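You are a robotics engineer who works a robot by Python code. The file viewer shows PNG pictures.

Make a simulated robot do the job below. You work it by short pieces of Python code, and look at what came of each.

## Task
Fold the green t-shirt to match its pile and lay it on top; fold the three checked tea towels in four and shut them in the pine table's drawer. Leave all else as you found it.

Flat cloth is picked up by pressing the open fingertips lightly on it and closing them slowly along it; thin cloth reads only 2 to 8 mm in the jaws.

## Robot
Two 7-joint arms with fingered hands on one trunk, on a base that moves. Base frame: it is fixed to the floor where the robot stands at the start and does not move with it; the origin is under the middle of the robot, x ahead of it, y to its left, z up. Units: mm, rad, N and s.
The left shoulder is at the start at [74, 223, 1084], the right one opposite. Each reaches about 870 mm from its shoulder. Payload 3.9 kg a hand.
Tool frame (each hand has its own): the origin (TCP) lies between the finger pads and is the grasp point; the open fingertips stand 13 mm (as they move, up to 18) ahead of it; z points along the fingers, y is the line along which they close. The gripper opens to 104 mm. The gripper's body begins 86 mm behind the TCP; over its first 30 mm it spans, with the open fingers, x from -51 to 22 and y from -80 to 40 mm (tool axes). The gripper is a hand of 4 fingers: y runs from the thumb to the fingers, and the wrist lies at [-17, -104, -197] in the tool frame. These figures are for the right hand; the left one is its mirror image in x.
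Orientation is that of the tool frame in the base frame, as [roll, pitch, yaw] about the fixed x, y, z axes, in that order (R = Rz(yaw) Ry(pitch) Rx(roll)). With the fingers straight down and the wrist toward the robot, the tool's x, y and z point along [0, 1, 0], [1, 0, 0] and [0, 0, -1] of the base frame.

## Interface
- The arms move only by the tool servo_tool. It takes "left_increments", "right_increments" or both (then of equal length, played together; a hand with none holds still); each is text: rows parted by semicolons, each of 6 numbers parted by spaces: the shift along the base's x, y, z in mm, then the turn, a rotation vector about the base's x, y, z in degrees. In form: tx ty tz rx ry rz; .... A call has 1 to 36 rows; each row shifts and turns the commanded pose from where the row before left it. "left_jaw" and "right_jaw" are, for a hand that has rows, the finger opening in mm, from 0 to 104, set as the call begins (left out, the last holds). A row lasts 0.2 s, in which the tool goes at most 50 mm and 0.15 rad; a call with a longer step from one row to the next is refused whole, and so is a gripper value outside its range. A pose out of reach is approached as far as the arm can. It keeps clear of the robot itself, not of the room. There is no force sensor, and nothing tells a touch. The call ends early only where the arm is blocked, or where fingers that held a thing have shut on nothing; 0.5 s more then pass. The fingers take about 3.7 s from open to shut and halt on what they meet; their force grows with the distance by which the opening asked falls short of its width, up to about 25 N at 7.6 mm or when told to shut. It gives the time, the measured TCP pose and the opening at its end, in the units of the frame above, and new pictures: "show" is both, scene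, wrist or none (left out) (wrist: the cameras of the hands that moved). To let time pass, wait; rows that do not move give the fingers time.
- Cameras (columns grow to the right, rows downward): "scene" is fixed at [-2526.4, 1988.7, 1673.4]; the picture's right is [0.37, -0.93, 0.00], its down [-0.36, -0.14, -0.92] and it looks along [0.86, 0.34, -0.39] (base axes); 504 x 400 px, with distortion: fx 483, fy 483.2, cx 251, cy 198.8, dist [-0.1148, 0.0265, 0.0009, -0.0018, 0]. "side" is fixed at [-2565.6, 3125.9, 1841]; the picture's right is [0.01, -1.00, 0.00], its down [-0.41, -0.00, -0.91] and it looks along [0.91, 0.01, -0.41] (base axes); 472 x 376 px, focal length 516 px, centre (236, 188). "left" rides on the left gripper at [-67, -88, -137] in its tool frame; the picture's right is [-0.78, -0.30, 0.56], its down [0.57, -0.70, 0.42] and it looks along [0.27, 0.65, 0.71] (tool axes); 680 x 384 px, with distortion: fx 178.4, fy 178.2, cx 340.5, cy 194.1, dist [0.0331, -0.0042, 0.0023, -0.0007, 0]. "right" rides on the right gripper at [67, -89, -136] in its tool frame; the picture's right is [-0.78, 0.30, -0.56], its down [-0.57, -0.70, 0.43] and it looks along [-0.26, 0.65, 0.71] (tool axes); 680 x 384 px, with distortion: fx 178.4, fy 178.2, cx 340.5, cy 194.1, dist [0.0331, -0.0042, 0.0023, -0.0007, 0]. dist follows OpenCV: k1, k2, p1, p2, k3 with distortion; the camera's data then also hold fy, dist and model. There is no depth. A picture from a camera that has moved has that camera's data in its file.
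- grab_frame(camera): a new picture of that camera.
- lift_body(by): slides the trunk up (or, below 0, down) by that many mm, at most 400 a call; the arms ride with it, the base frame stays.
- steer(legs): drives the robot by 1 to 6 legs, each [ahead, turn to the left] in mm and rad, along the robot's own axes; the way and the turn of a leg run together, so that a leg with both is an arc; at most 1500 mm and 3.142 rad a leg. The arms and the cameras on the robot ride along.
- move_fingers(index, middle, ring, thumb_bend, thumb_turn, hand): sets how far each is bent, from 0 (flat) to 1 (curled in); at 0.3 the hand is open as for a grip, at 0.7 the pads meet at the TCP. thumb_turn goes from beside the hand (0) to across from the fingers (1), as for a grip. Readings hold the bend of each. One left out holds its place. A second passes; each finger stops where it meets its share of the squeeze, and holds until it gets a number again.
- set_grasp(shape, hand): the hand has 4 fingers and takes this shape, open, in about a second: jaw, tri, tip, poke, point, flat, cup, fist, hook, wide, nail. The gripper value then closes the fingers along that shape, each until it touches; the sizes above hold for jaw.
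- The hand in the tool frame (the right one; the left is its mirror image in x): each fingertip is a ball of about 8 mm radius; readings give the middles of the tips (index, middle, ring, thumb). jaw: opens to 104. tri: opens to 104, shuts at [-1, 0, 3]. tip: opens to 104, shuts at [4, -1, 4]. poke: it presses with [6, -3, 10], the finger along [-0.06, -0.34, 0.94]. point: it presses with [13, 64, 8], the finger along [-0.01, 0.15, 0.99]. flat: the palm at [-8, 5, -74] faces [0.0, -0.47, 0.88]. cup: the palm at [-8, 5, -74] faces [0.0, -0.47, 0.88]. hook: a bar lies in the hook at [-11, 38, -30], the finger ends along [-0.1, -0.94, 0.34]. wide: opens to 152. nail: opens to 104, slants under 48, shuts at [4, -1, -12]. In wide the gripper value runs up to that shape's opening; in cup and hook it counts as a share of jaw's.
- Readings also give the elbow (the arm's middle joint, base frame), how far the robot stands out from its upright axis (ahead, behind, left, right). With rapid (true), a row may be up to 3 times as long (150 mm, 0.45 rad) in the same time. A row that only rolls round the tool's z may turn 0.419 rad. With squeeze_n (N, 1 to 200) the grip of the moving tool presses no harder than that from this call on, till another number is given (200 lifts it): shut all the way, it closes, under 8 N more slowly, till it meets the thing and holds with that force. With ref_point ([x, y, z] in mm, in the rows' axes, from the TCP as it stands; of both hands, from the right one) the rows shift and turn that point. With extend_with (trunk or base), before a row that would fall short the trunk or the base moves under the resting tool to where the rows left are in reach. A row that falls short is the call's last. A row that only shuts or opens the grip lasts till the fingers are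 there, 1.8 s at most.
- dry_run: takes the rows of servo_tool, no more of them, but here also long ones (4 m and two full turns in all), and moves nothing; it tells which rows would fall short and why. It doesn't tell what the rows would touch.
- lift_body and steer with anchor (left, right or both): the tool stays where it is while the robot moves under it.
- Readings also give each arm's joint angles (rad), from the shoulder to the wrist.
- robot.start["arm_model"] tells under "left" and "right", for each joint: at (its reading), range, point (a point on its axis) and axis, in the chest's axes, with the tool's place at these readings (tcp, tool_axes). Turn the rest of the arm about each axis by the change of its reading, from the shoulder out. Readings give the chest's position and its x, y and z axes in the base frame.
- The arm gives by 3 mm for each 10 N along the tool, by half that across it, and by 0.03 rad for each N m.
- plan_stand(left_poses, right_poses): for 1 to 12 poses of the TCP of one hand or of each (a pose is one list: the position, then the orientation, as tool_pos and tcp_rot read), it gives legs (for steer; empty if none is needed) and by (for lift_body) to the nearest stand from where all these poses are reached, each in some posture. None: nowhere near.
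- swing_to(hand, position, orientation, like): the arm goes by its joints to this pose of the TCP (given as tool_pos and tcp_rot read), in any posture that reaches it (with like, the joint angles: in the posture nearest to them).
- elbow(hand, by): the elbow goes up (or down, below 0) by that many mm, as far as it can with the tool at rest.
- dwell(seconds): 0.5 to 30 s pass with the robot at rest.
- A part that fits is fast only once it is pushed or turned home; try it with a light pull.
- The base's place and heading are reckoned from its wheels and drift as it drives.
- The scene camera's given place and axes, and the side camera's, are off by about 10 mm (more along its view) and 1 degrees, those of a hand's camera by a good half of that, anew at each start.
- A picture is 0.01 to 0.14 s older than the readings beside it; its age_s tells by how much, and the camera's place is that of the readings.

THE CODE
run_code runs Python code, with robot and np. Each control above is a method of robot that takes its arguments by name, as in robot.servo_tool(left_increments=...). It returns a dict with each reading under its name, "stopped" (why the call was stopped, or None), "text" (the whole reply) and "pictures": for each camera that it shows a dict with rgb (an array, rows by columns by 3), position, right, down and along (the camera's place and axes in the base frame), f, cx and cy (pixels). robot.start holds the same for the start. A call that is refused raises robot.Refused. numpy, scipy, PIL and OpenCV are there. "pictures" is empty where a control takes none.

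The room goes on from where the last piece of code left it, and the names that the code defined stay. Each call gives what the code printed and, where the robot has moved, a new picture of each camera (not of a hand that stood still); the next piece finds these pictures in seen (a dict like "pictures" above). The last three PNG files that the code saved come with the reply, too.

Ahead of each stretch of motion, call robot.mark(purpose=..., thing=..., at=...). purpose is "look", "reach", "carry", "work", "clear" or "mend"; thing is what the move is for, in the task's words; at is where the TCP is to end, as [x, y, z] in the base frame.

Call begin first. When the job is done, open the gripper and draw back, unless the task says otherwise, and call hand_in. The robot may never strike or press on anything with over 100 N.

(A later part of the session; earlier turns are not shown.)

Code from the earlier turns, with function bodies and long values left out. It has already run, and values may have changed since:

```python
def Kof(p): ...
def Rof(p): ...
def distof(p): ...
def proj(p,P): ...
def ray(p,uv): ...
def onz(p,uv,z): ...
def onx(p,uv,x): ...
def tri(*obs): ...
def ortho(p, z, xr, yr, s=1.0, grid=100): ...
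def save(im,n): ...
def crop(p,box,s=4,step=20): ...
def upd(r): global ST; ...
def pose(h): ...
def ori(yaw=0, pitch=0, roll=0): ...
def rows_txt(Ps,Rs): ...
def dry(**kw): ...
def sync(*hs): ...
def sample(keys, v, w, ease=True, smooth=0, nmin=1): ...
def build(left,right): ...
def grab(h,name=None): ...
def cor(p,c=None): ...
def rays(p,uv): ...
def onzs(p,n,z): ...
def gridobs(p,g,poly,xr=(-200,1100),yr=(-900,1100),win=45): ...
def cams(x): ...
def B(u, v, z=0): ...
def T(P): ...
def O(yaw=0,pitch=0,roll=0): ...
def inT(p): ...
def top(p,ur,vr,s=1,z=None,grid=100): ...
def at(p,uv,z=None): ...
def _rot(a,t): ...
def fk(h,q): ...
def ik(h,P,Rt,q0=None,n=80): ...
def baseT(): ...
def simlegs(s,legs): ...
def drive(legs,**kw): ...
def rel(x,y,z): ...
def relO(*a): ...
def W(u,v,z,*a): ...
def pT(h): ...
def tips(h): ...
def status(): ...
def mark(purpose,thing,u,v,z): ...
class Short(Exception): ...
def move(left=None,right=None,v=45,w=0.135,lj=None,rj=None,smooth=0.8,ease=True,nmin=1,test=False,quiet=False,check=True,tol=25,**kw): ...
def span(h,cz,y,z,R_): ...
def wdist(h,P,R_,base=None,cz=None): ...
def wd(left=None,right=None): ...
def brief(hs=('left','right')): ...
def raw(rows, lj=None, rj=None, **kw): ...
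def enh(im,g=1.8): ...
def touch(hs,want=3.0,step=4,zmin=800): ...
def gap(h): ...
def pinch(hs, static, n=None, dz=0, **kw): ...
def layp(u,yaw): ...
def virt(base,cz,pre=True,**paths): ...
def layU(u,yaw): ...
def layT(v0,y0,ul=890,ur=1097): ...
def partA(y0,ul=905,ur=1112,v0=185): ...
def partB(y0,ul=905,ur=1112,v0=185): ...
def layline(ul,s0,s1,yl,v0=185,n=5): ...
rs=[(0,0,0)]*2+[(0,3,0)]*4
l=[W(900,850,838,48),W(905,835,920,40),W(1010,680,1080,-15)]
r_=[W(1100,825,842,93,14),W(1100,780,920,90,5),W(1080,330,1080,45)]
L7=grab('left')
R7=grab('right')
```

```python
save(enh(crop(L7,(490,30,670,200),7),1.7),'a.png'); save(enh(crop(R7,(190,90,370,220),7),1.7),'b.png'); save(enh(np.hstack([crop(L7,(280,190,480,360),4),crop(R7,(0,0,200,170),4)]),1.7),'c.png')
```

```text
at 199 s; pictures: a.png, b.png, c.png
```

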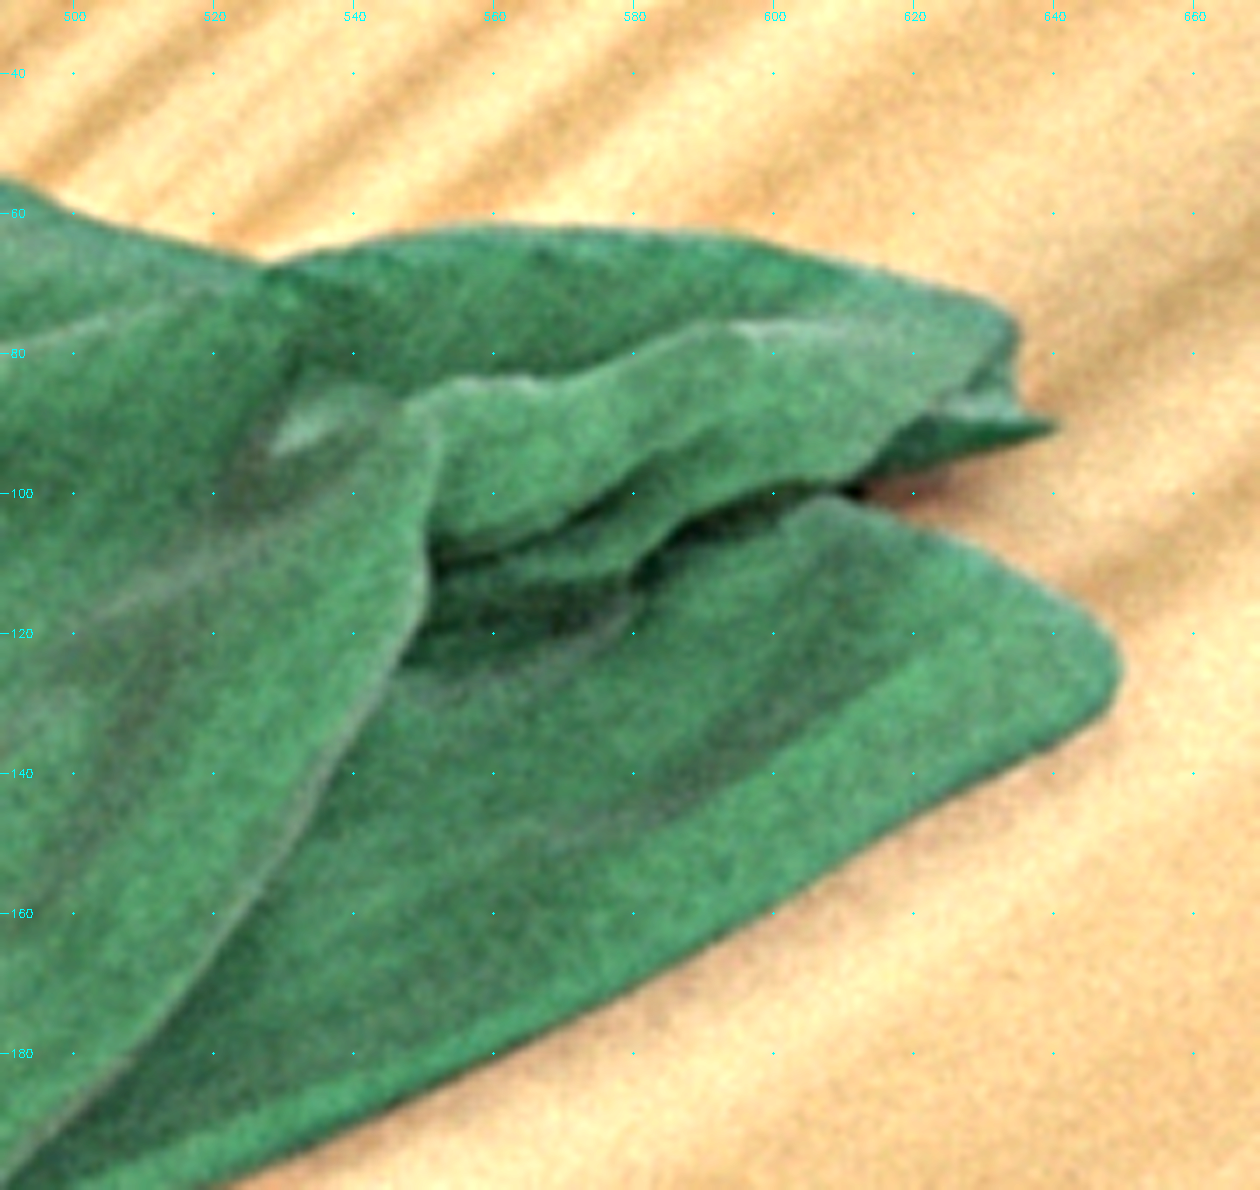

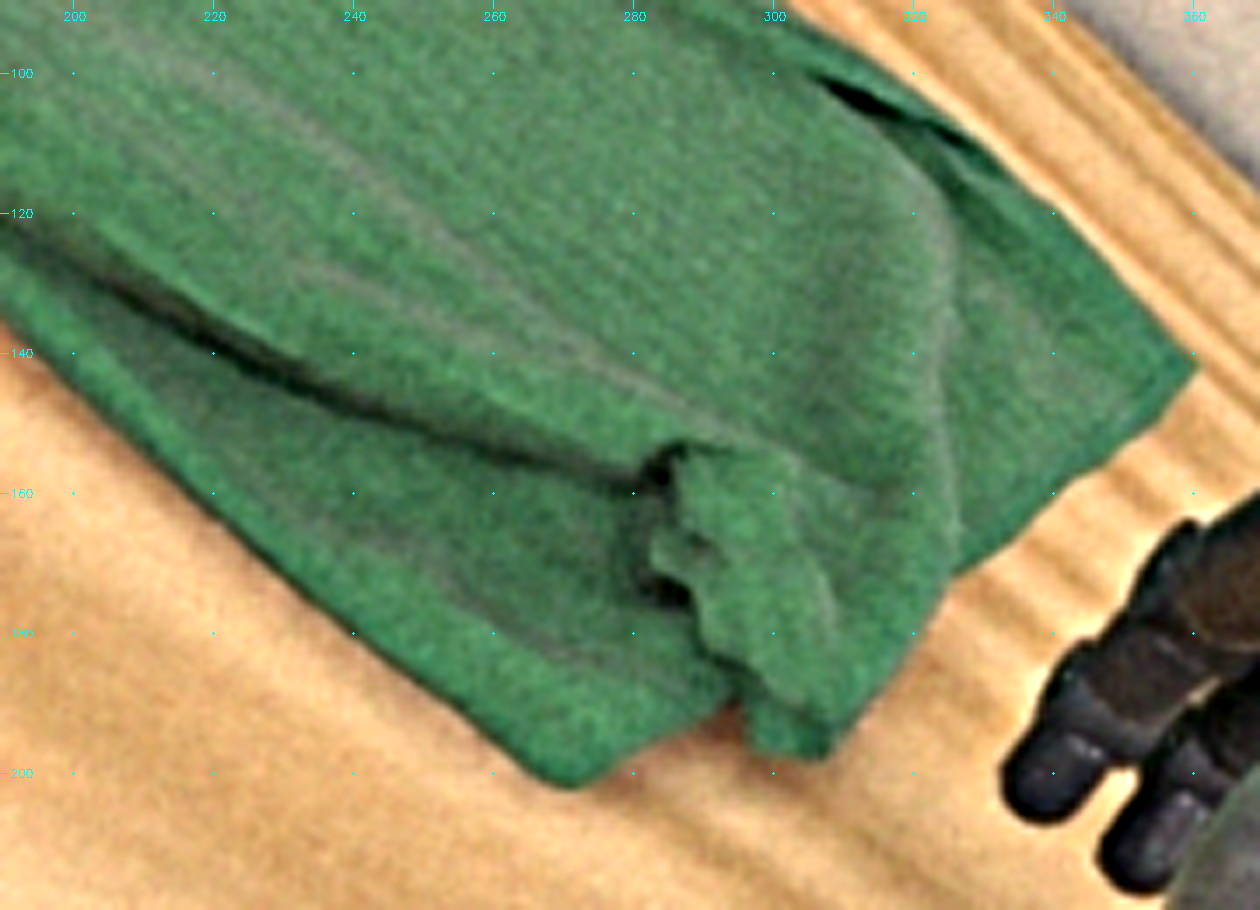

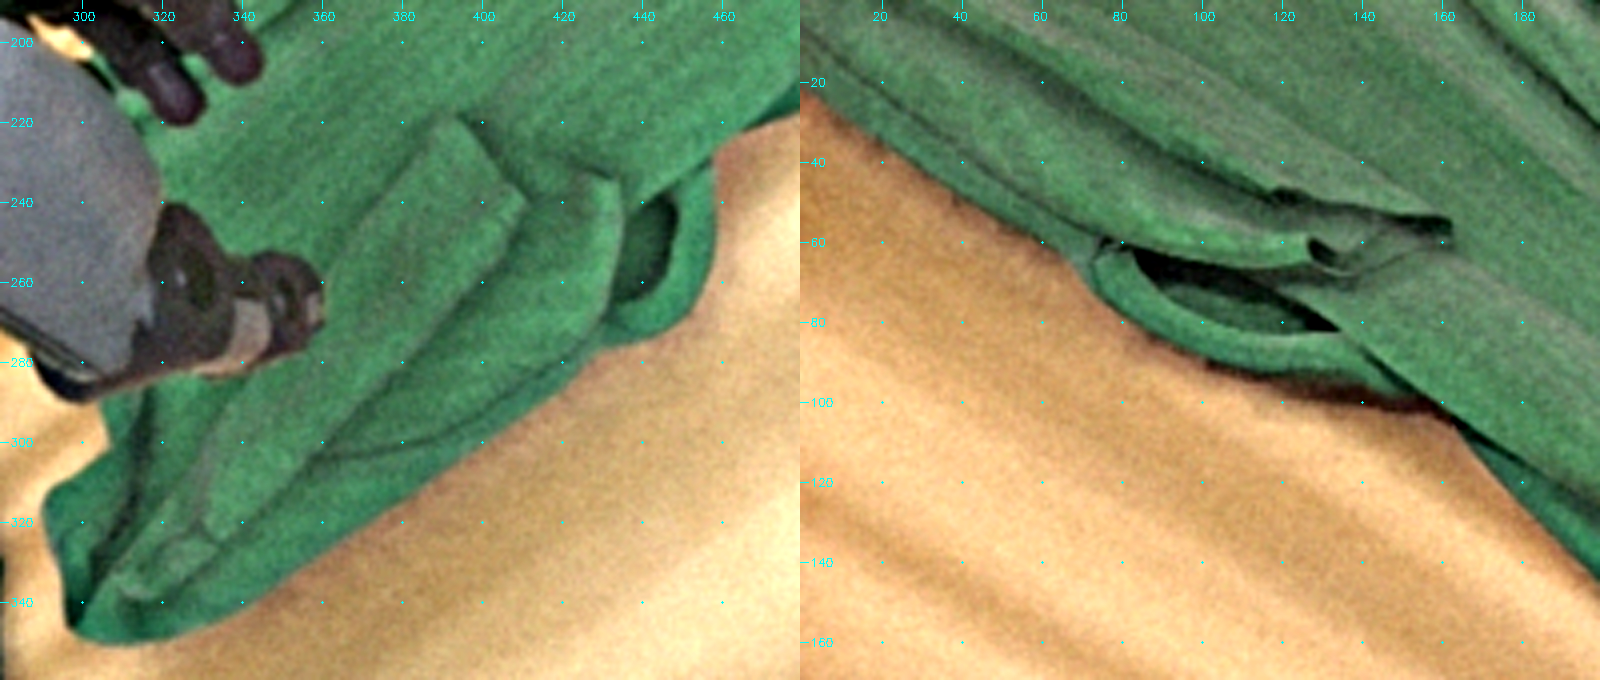

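```python
mark('mend','green t-shirt',934,588,822)
move(left=[W(925,592,890,0),W(934,588,845,0),W(934,588,820)],right=[W(845,300,890,65),W(866,322,845,90),W(866,322,817)],v=[40,25,10],lj=52,rj=44,smooth=.4,quiet=True); brief()
touch(['right'],want=3)
L6=grab('left'); R6=grab('right')
save(enh(np.hstack([crop(L6,(280,130,460,330),4),crop(R6,(220,130,400,330),4)]),1.5),'a.png')
```

```text
L cmd z 820.0 err [ 0.4  0.2 -0.5] rot [ 0.   0.2 -0. ] w 51.0 tips [[-10.2, 34.4, 4.1], [10.0, 34.0, 3.9], [32.2, 33.8, 0.5], [-0.5, -35.3, 2.3]] [0.5, 0.5, 0.5, 0.51, 1.0]
R cmd z 817.0 err [0.4 0.3 3.7] rot [-0.4 -0.1 -0. ] w 44.1 tips [[8.8, 30.3, 4.3], [-10.6, 30.0, 3.7], [-32.5, 30.3, 0.2], [0.7, -30.9, 3.2]] [0.53, 0.53, 0.53, 0.53, 1.0]
R cmd z 817.0 err [0.4 0.3 3.7] rot [-0.4 -0.1 -0. ] w 44.1 tips [[8.8, 30.3, 4.3], [-10.6, 30.0, 3.7], [-32.5, 30.3, 0.2], [0.7, -30.9, 3.2]] [0.53, 0.53, 0.53, 0.53, 1.0]
at 203 s; pictures: scene, right, left, side, a.png
```

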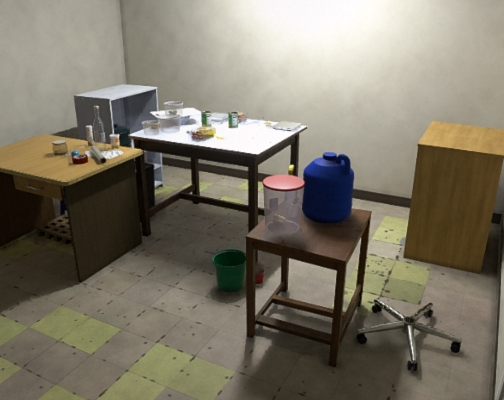

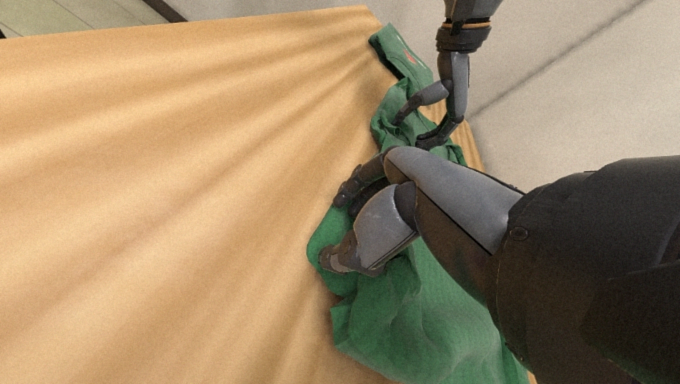

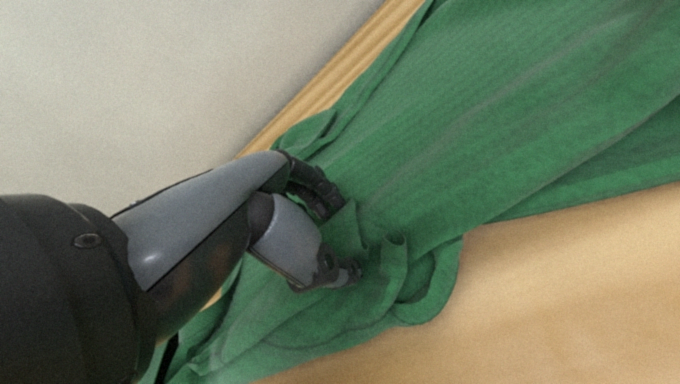

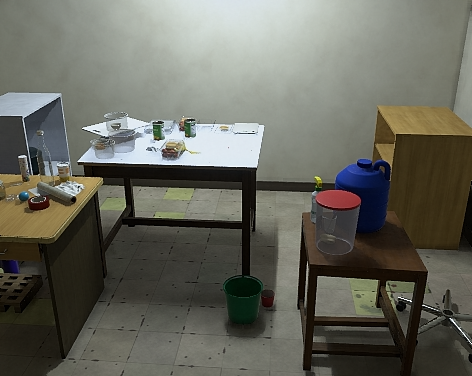

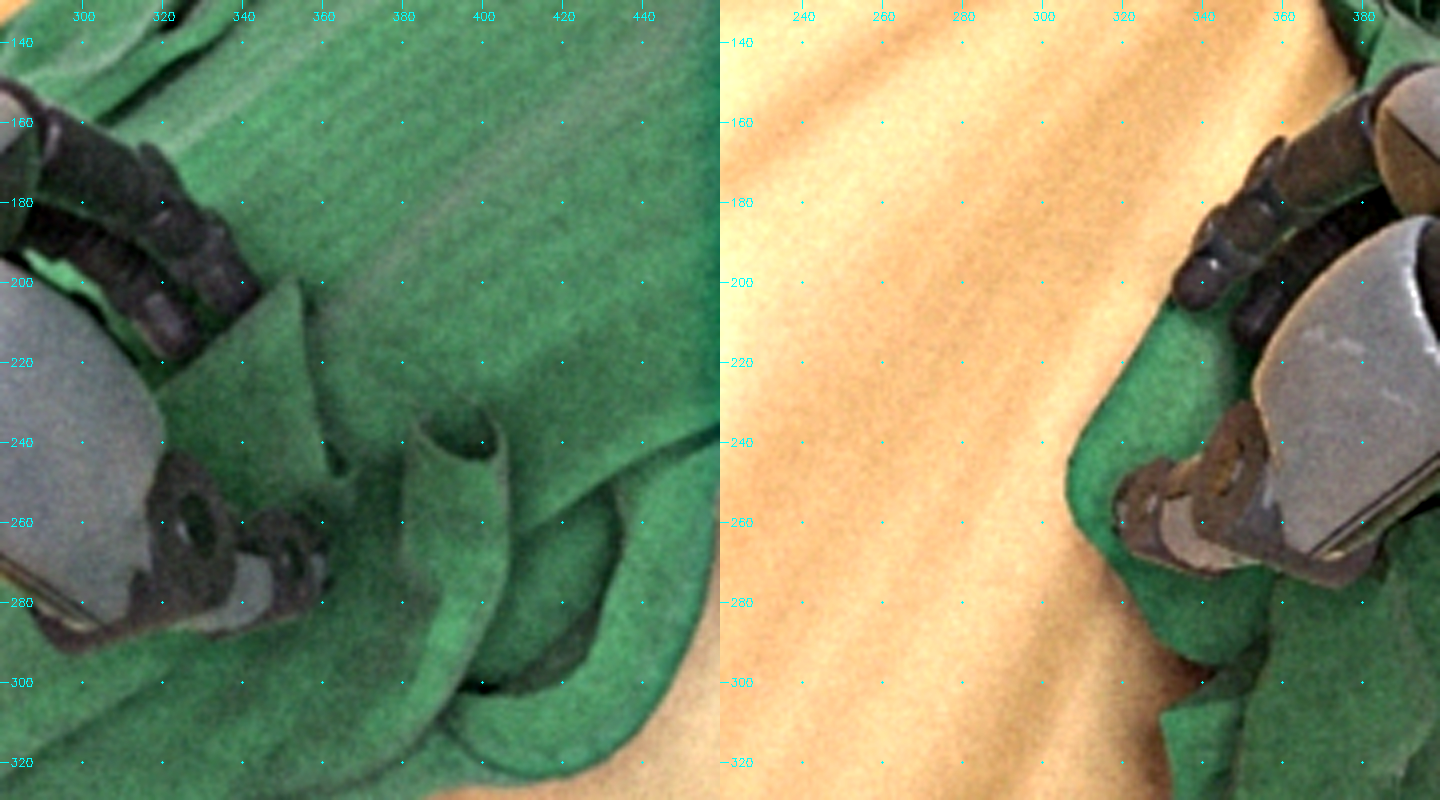

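```python
mark('mend','green t-shirt',760,650,960)
pinch(['left','right'],{'left':None,'right':None})
if min(max(gap('left')),max(gap('right')))>12:
    move(left=[W(925,595,870),W(850,625,950),W(760,655,965)],right=[W(855,315,850),W(800,295,915,70),W(745,280,935,50)],v=25); print(gap('left'),gap('right'))
    L7=grab('left'); R7=grab('right')
    save(enh(np.vstack([top(L7,(640,1240),(120,920),1.4,z=812,grid=50),top(R7,(640,1240),(120,920),1.4,z=812,grid=50)]),1.6),'a.png')
```

```text
L cmd z 820.0 err [0.8 0.  0.4] rot [ 0.   0.1 -0. ] w 0.0 tips [[-7.6, 3.8, 5.3], [10.8, 6.0, 5.5], [29.4, 1.3, 1.1], [1.0, -13.4, 3.3]] [0.68, 0.7, 0.71, 0.7, 1.0]
R cmd z 817.0 err [ 0.7 -0.4  3.8] rot [-0.2 -0.3 -0. ] w 0.0 tips [[6.9, -1.0, 3.5], [-11.0, 1.3, 3.8], [-29.0, -0.5, 0.0], [-0.1, -16.9, 3.8]] [0.71, 0.72, 0.72, 0.63, 1.0]
gap {'left': (17.2, 19.4), 'right': (15.9, 18.2)}
L T [760.3 655.5 964.7] err [ 0.3  0.5 -0.3] rerr 0.2 w 0.0 elb [ 468.  877. 1373.] q [1.3, 1.61, -2.08, 2.27, 0.16, -0.69, 1.8]
   tips [[-7.6, 3.8, 5.3], [10.8, 6.0, 5.5], [28.5, 0.0, 1.0], [1.0, -13.4, 3.3]]
R T [745.7 280.2 934.7] err [ 0.7  0.2 -0.3] rerr 0.2 w 0.0 elb [ 500.  -78. 1253.] q [0.78, 1.21, -1.38, 2.17, 0.67, -0.6, 0.57]
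   tips [[6.9, -1.0, 3.5], [-10.5, 1.7, 3.8], [-29.3, 0.2, 0.6], [-1.1, -16.8, 2.6]]
t 211.5 baseT [275.8 389.2] -1.0 chest z 1317.4
(17.2, 19.4) (15.8, 18.5)
at 212 s; pictures: scene, right, left, side, a.png
```

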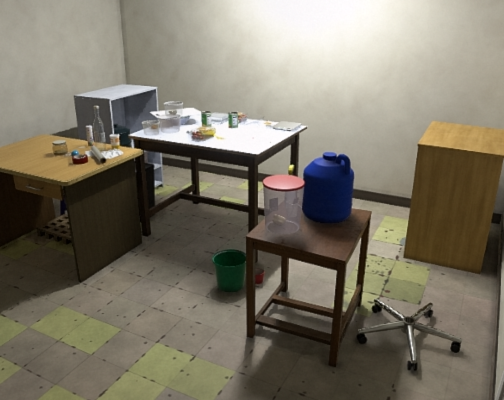

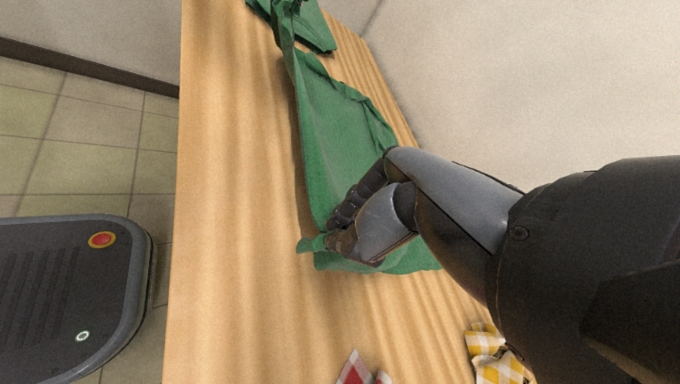

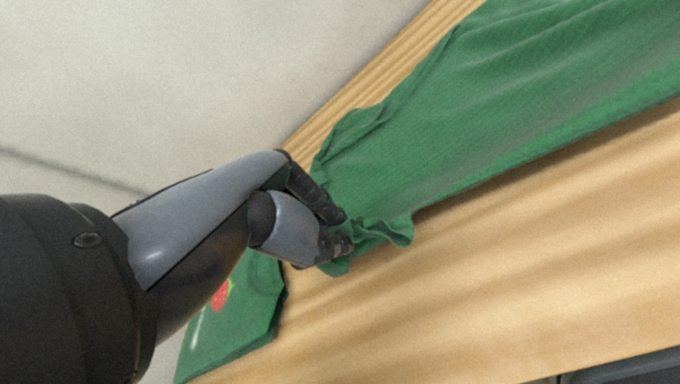

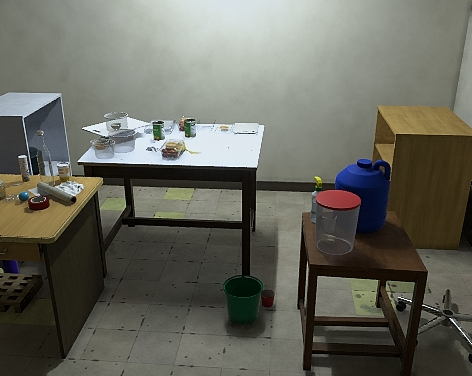

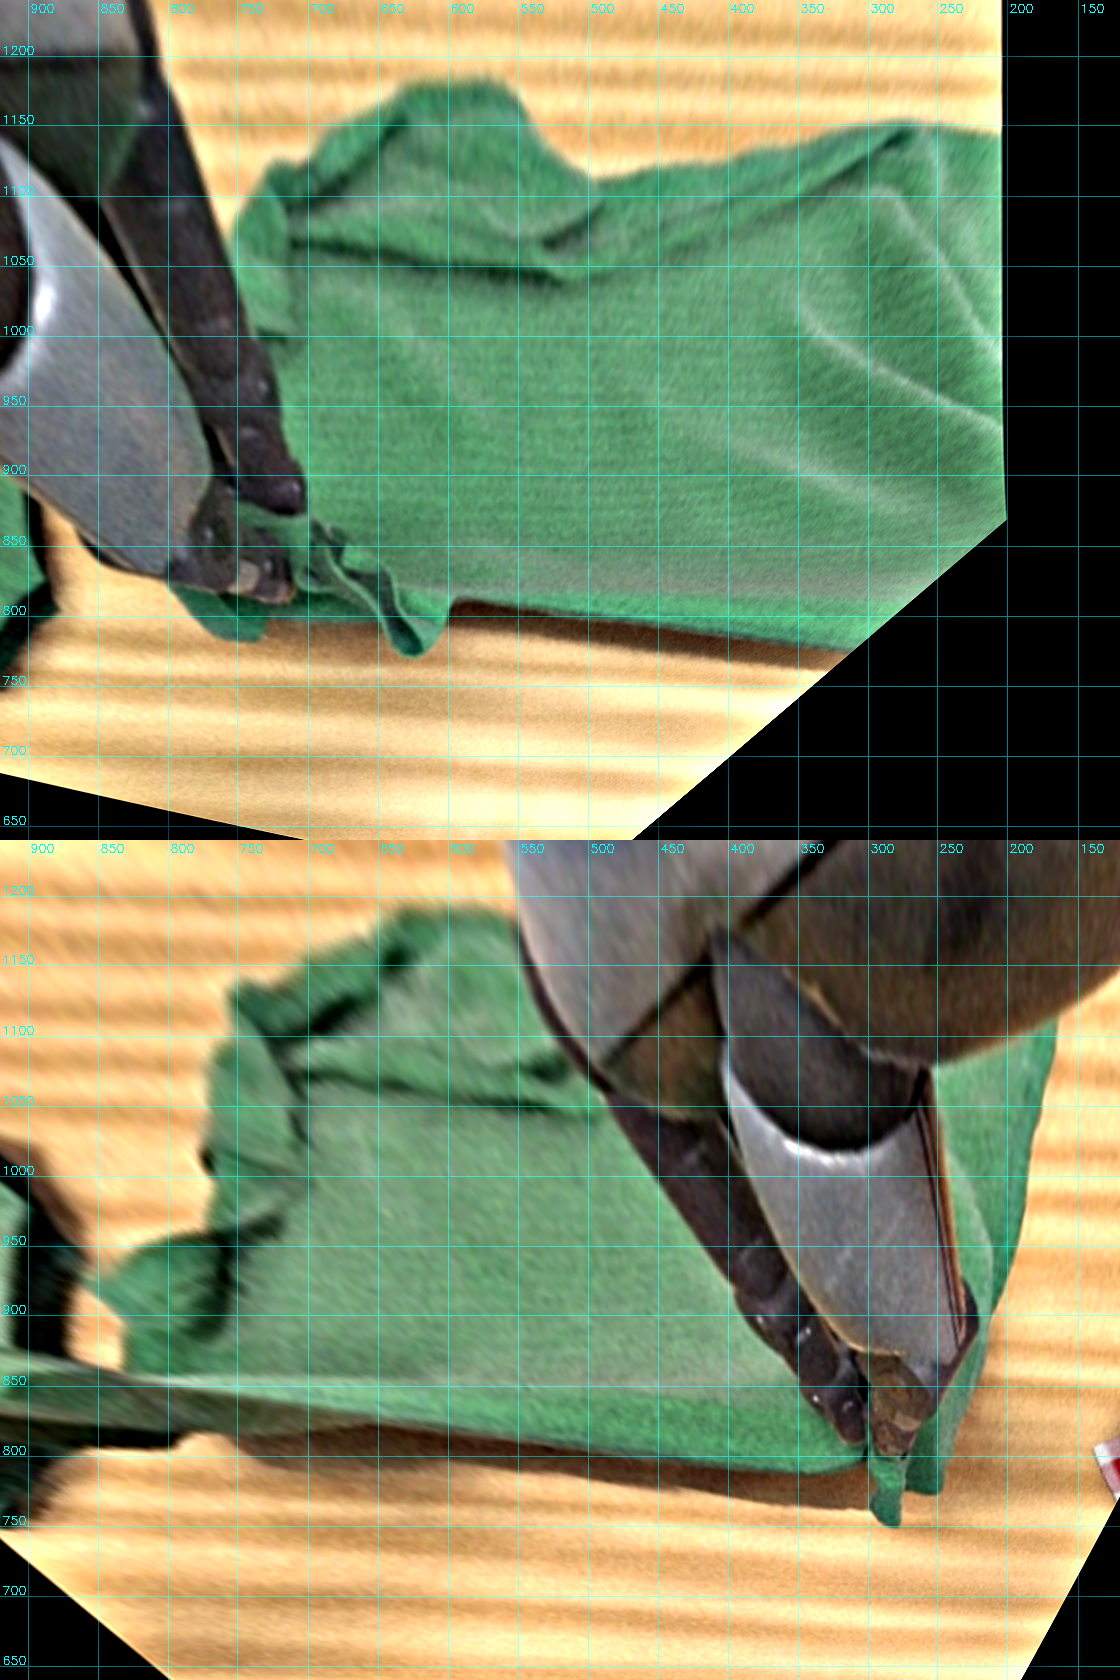

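```python
mark('mend','green t-shirt',620,680,850)
move(left=[W(680,672,915),W(615,682,850)],right=[W(715,275,885,65),W(700,272,833,80)],v=22); print(gap('left'),gap('right'))
L7=grab('left'); R7=grab('right')
save(enh(np.vstack([top(L7,(560,1200),(100,900),1.4,z=810,grid=50),top(R7,(560,1200),(100,900),1.4,z=810,grid=50)]),1.6),'a.png')
```

```text
L T [614.8 680.8 849.5] err [-0.2 -1.2 -0.5] rerr 0.2 w 0.0 elb [ 440.  890. 1323.] q [0.83, 1.58, -2.13, 2.17, -0.6, -0.77, 2.3]
   tips [[-7.6, 3.8, 5.3], [10.8, 6.0, 5.5], [28.5, 0.0, 1.0], [1.0, -13.4, 3.3]]
R T [699.9 273.2 832.2] err [-0.1  1.2 -0.8] rerr 0.2 w 0.0 elb [ 552.  -44. 1271.] q [1.07, 1.08, -1.85, 1.96, 1.28, -0.24, -0.3]
   tips [[7.2, 0.3, 3.7], [-10.7, 1.7, 5.0], [-29.3, 0.2, 0.6], [-1.4, -15.1, 1.7]]
t 214.2 baseT [275.8 389.2] -1.0 chest z 1317.6
(17.2, 19.4) (15.4, 16.8)
at 214 s; pictures: scene, right, left, side, a.png
```

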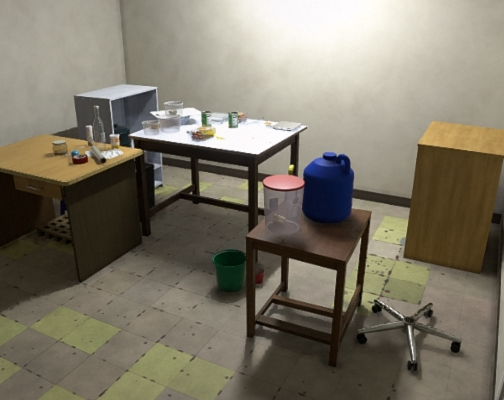

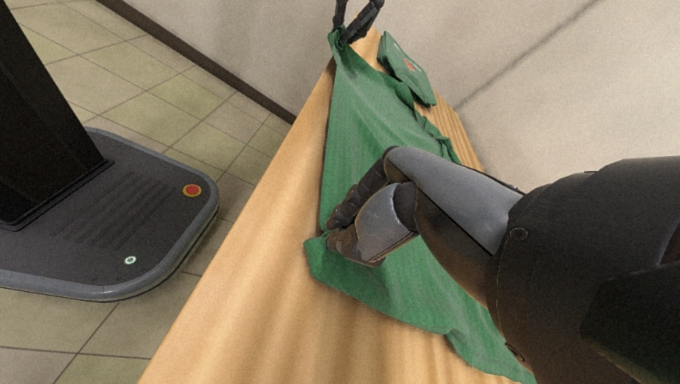

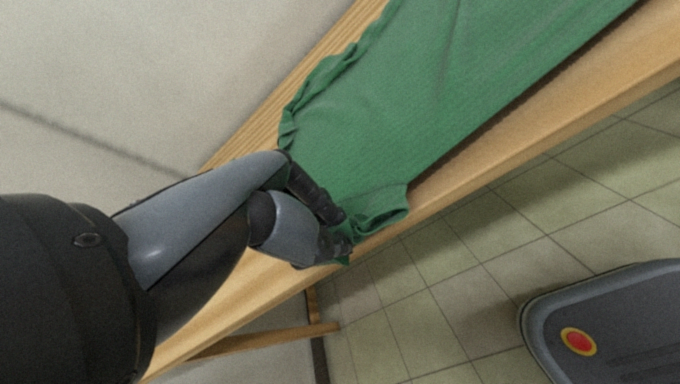

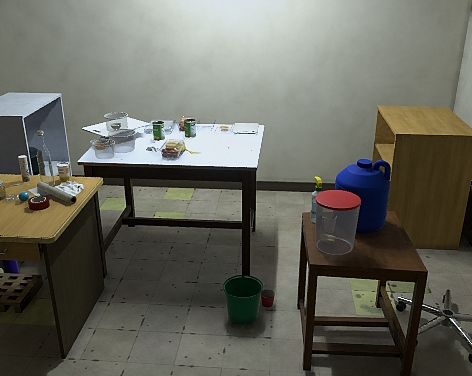

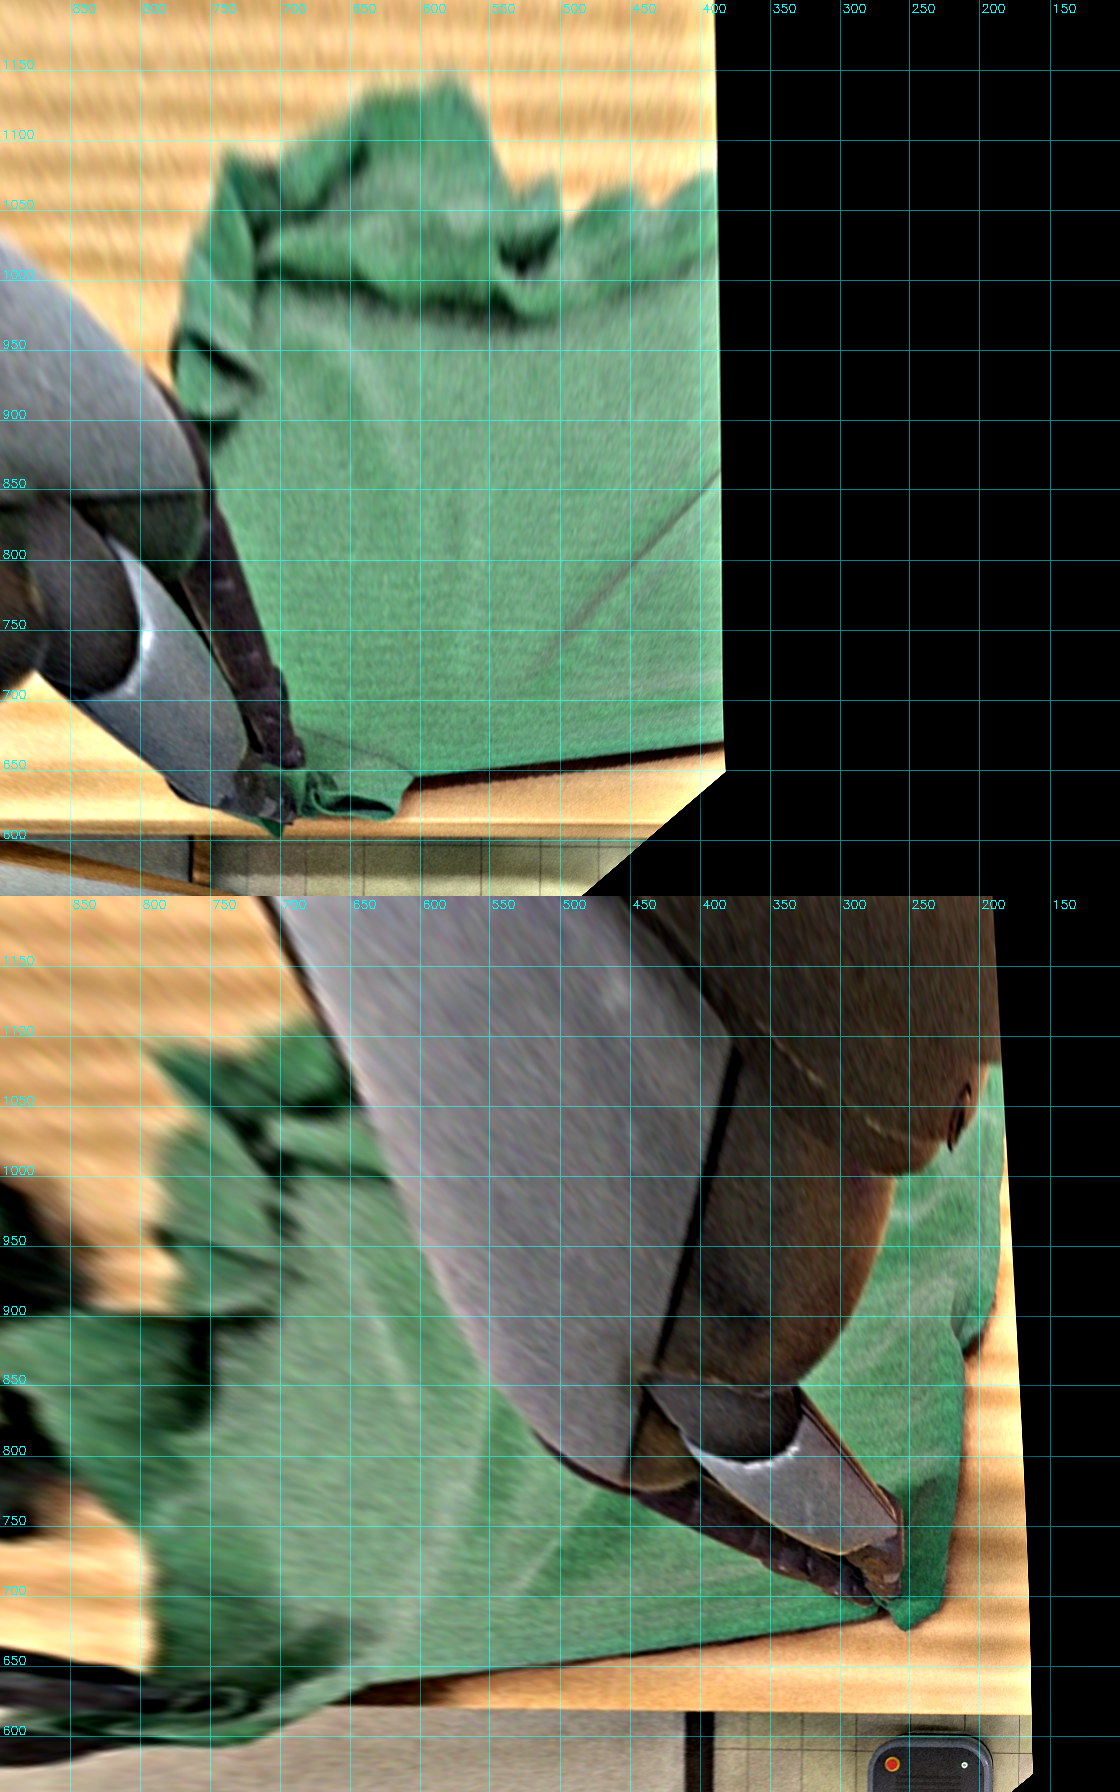

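```python
mark('mend','green t-shirt',900,600,1000)
rs=[(0,0,0)]*8
raw({'left':rs,'right':rs},lj=46,rj=42)
move(left=[W(640,680,905),W(830,640,1020,-5)],right=[W(705,268,885),W(850,230,1020,15)],smooth=.5)
L7=grab('left'); R7=grab('right')
save(enh(np.vstack([top(L7,(580,1200),(100,900),1.5,z=810,grid=50),top(R7,(580,1200),(100,900),1.5,z=810,grid=50)]),1.6),'a.png')
```

```text
L T [ 830.2  640.8 1019.9] err [ 0.2  0.8 -0.1] rerr 0.3 w 45.8 elb [ 496.  861. 1394.] q [1.5, 1.53, -2.04, 2.17, 0.56, -0.63, 1.5]
   tips [[-10.0, 29.9, 4.4], [11.0, 30.7, 3.8], [31.6, 31.5, 0.9], [0.3, -31.6, 3.2]]
R T [ 850.1  229.8 1020.3] err [ 0.1 -0.2  0.3] rerr 0.4 w 39.1 elb [ 526.  -70. 1293.] q [0.99, 1.23, -1.33, 2.08, 0.7, -0.89, 1.12]
   tips [[9.1, 29.1, 3.5], [-10.8, 29.5, 4.2], [-32.3, 29.0, 1.0], [0.1, -30.1, 3.1]]
t 219.7 baseT [275.8 389.2] -1.0 chest z 1318.3
at 220 s; pictures: scene, right, left, side, a.png
```

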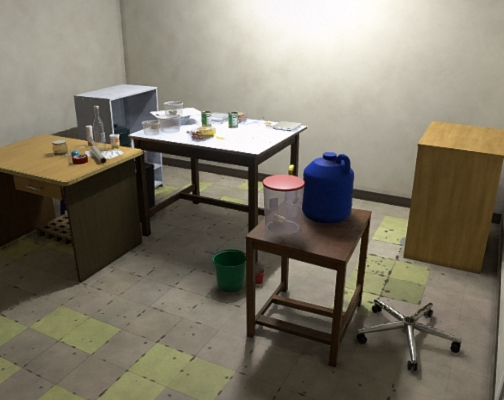

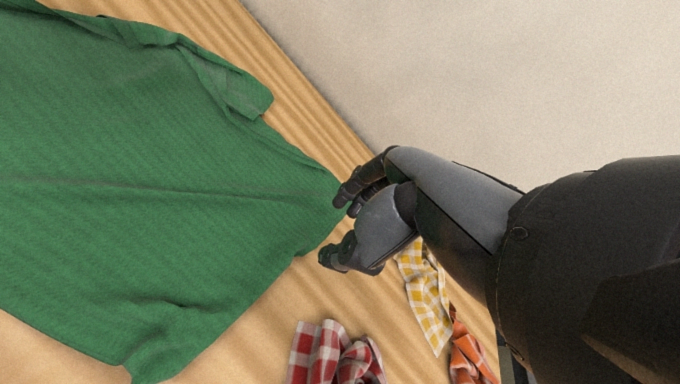

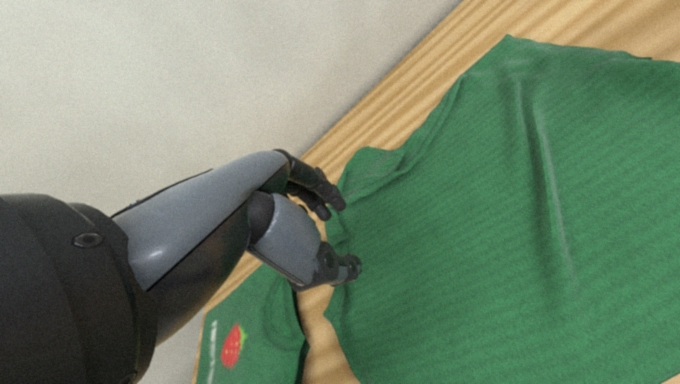

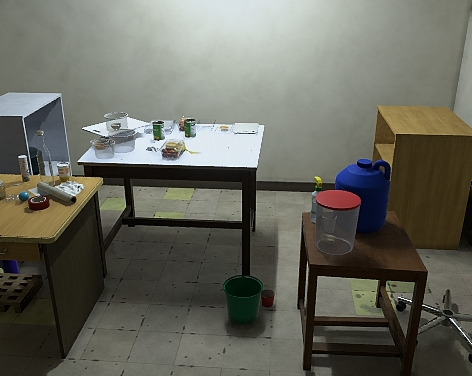

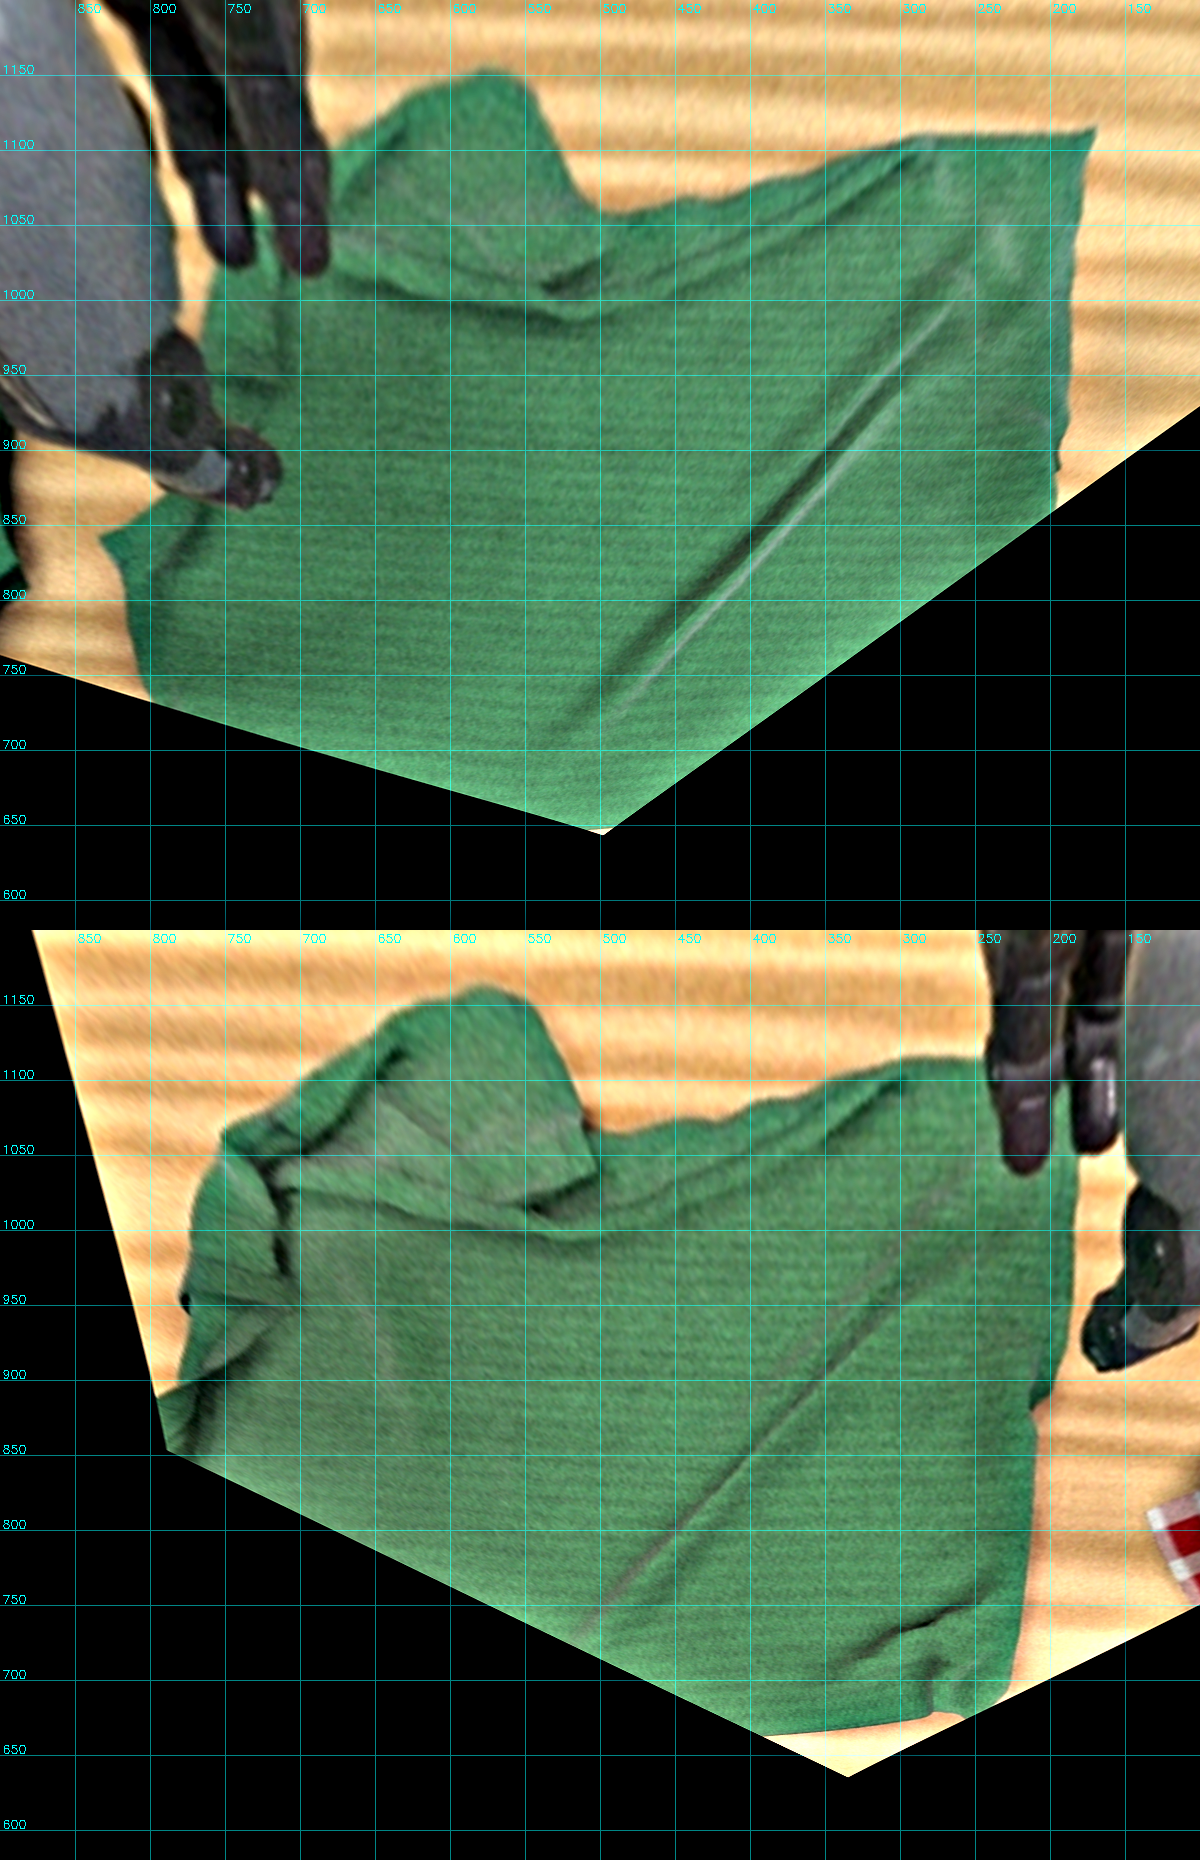

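```python
mark('mend','green t-shirt',1115,580,880)
drive([(146,0.36),(146,-0.34)])
upd(robot.lift_body(by=-95)); sync()
move(left=W(1118,578,880,-15),right=W(1078,208,880,0),lj=42,rj=40)
L7=grab('left'); R7=grab('right')
save(enh(np.hstack([top(L7,(950,1250),(450,750),2.4,z=812,grid=50),top(R7,(950,1250),(100,400),2.4,z=808,grid=50)]),1.6),'a.png')
save(enh(crop(L7,(280,100,540,330),5),1.6),'b.png')
```

```text
steer None baseT [561.  435.7] -0.04003952142597064 out [640.0, 240.0, 550.0, 530.0]
L T [1118.1  578.4  879. ] err [ 0.1  0.4 -1. ] rerr 0.3 w 42.6 elb [ 853.  866. 1261.] q [1.42, 1.19, -1.97, 2.06, 0.45, -0.67, 1.6]
   tips [[-9.0, 29.0, 4.5], [12.1, 29.5, 4.3], [31.9, 29.2, 0.6], [-0.3, -29.9, 2.8]]
R T [1077.5  208.3  878.4] err [-0.5  0.3 -1.6] rerr 0.2 w 39.7 elb [ 754.  -53. 1197.] q [0.73, 1.42, -1.31, 2.22, 0.4, -0.91, 1.46]
   tips [[8.8, 27.8, 4.6], [-11.0, 27.8, 3.6], [-32.9, 27.7, 0.9], [-0.3, -28.7, 2.6]]
t 226.1 baseT [560.9 435.7] -0.2 chest z 1223.5
at 226 s; pictures: scene, right, left, side, a.png, b.png
```

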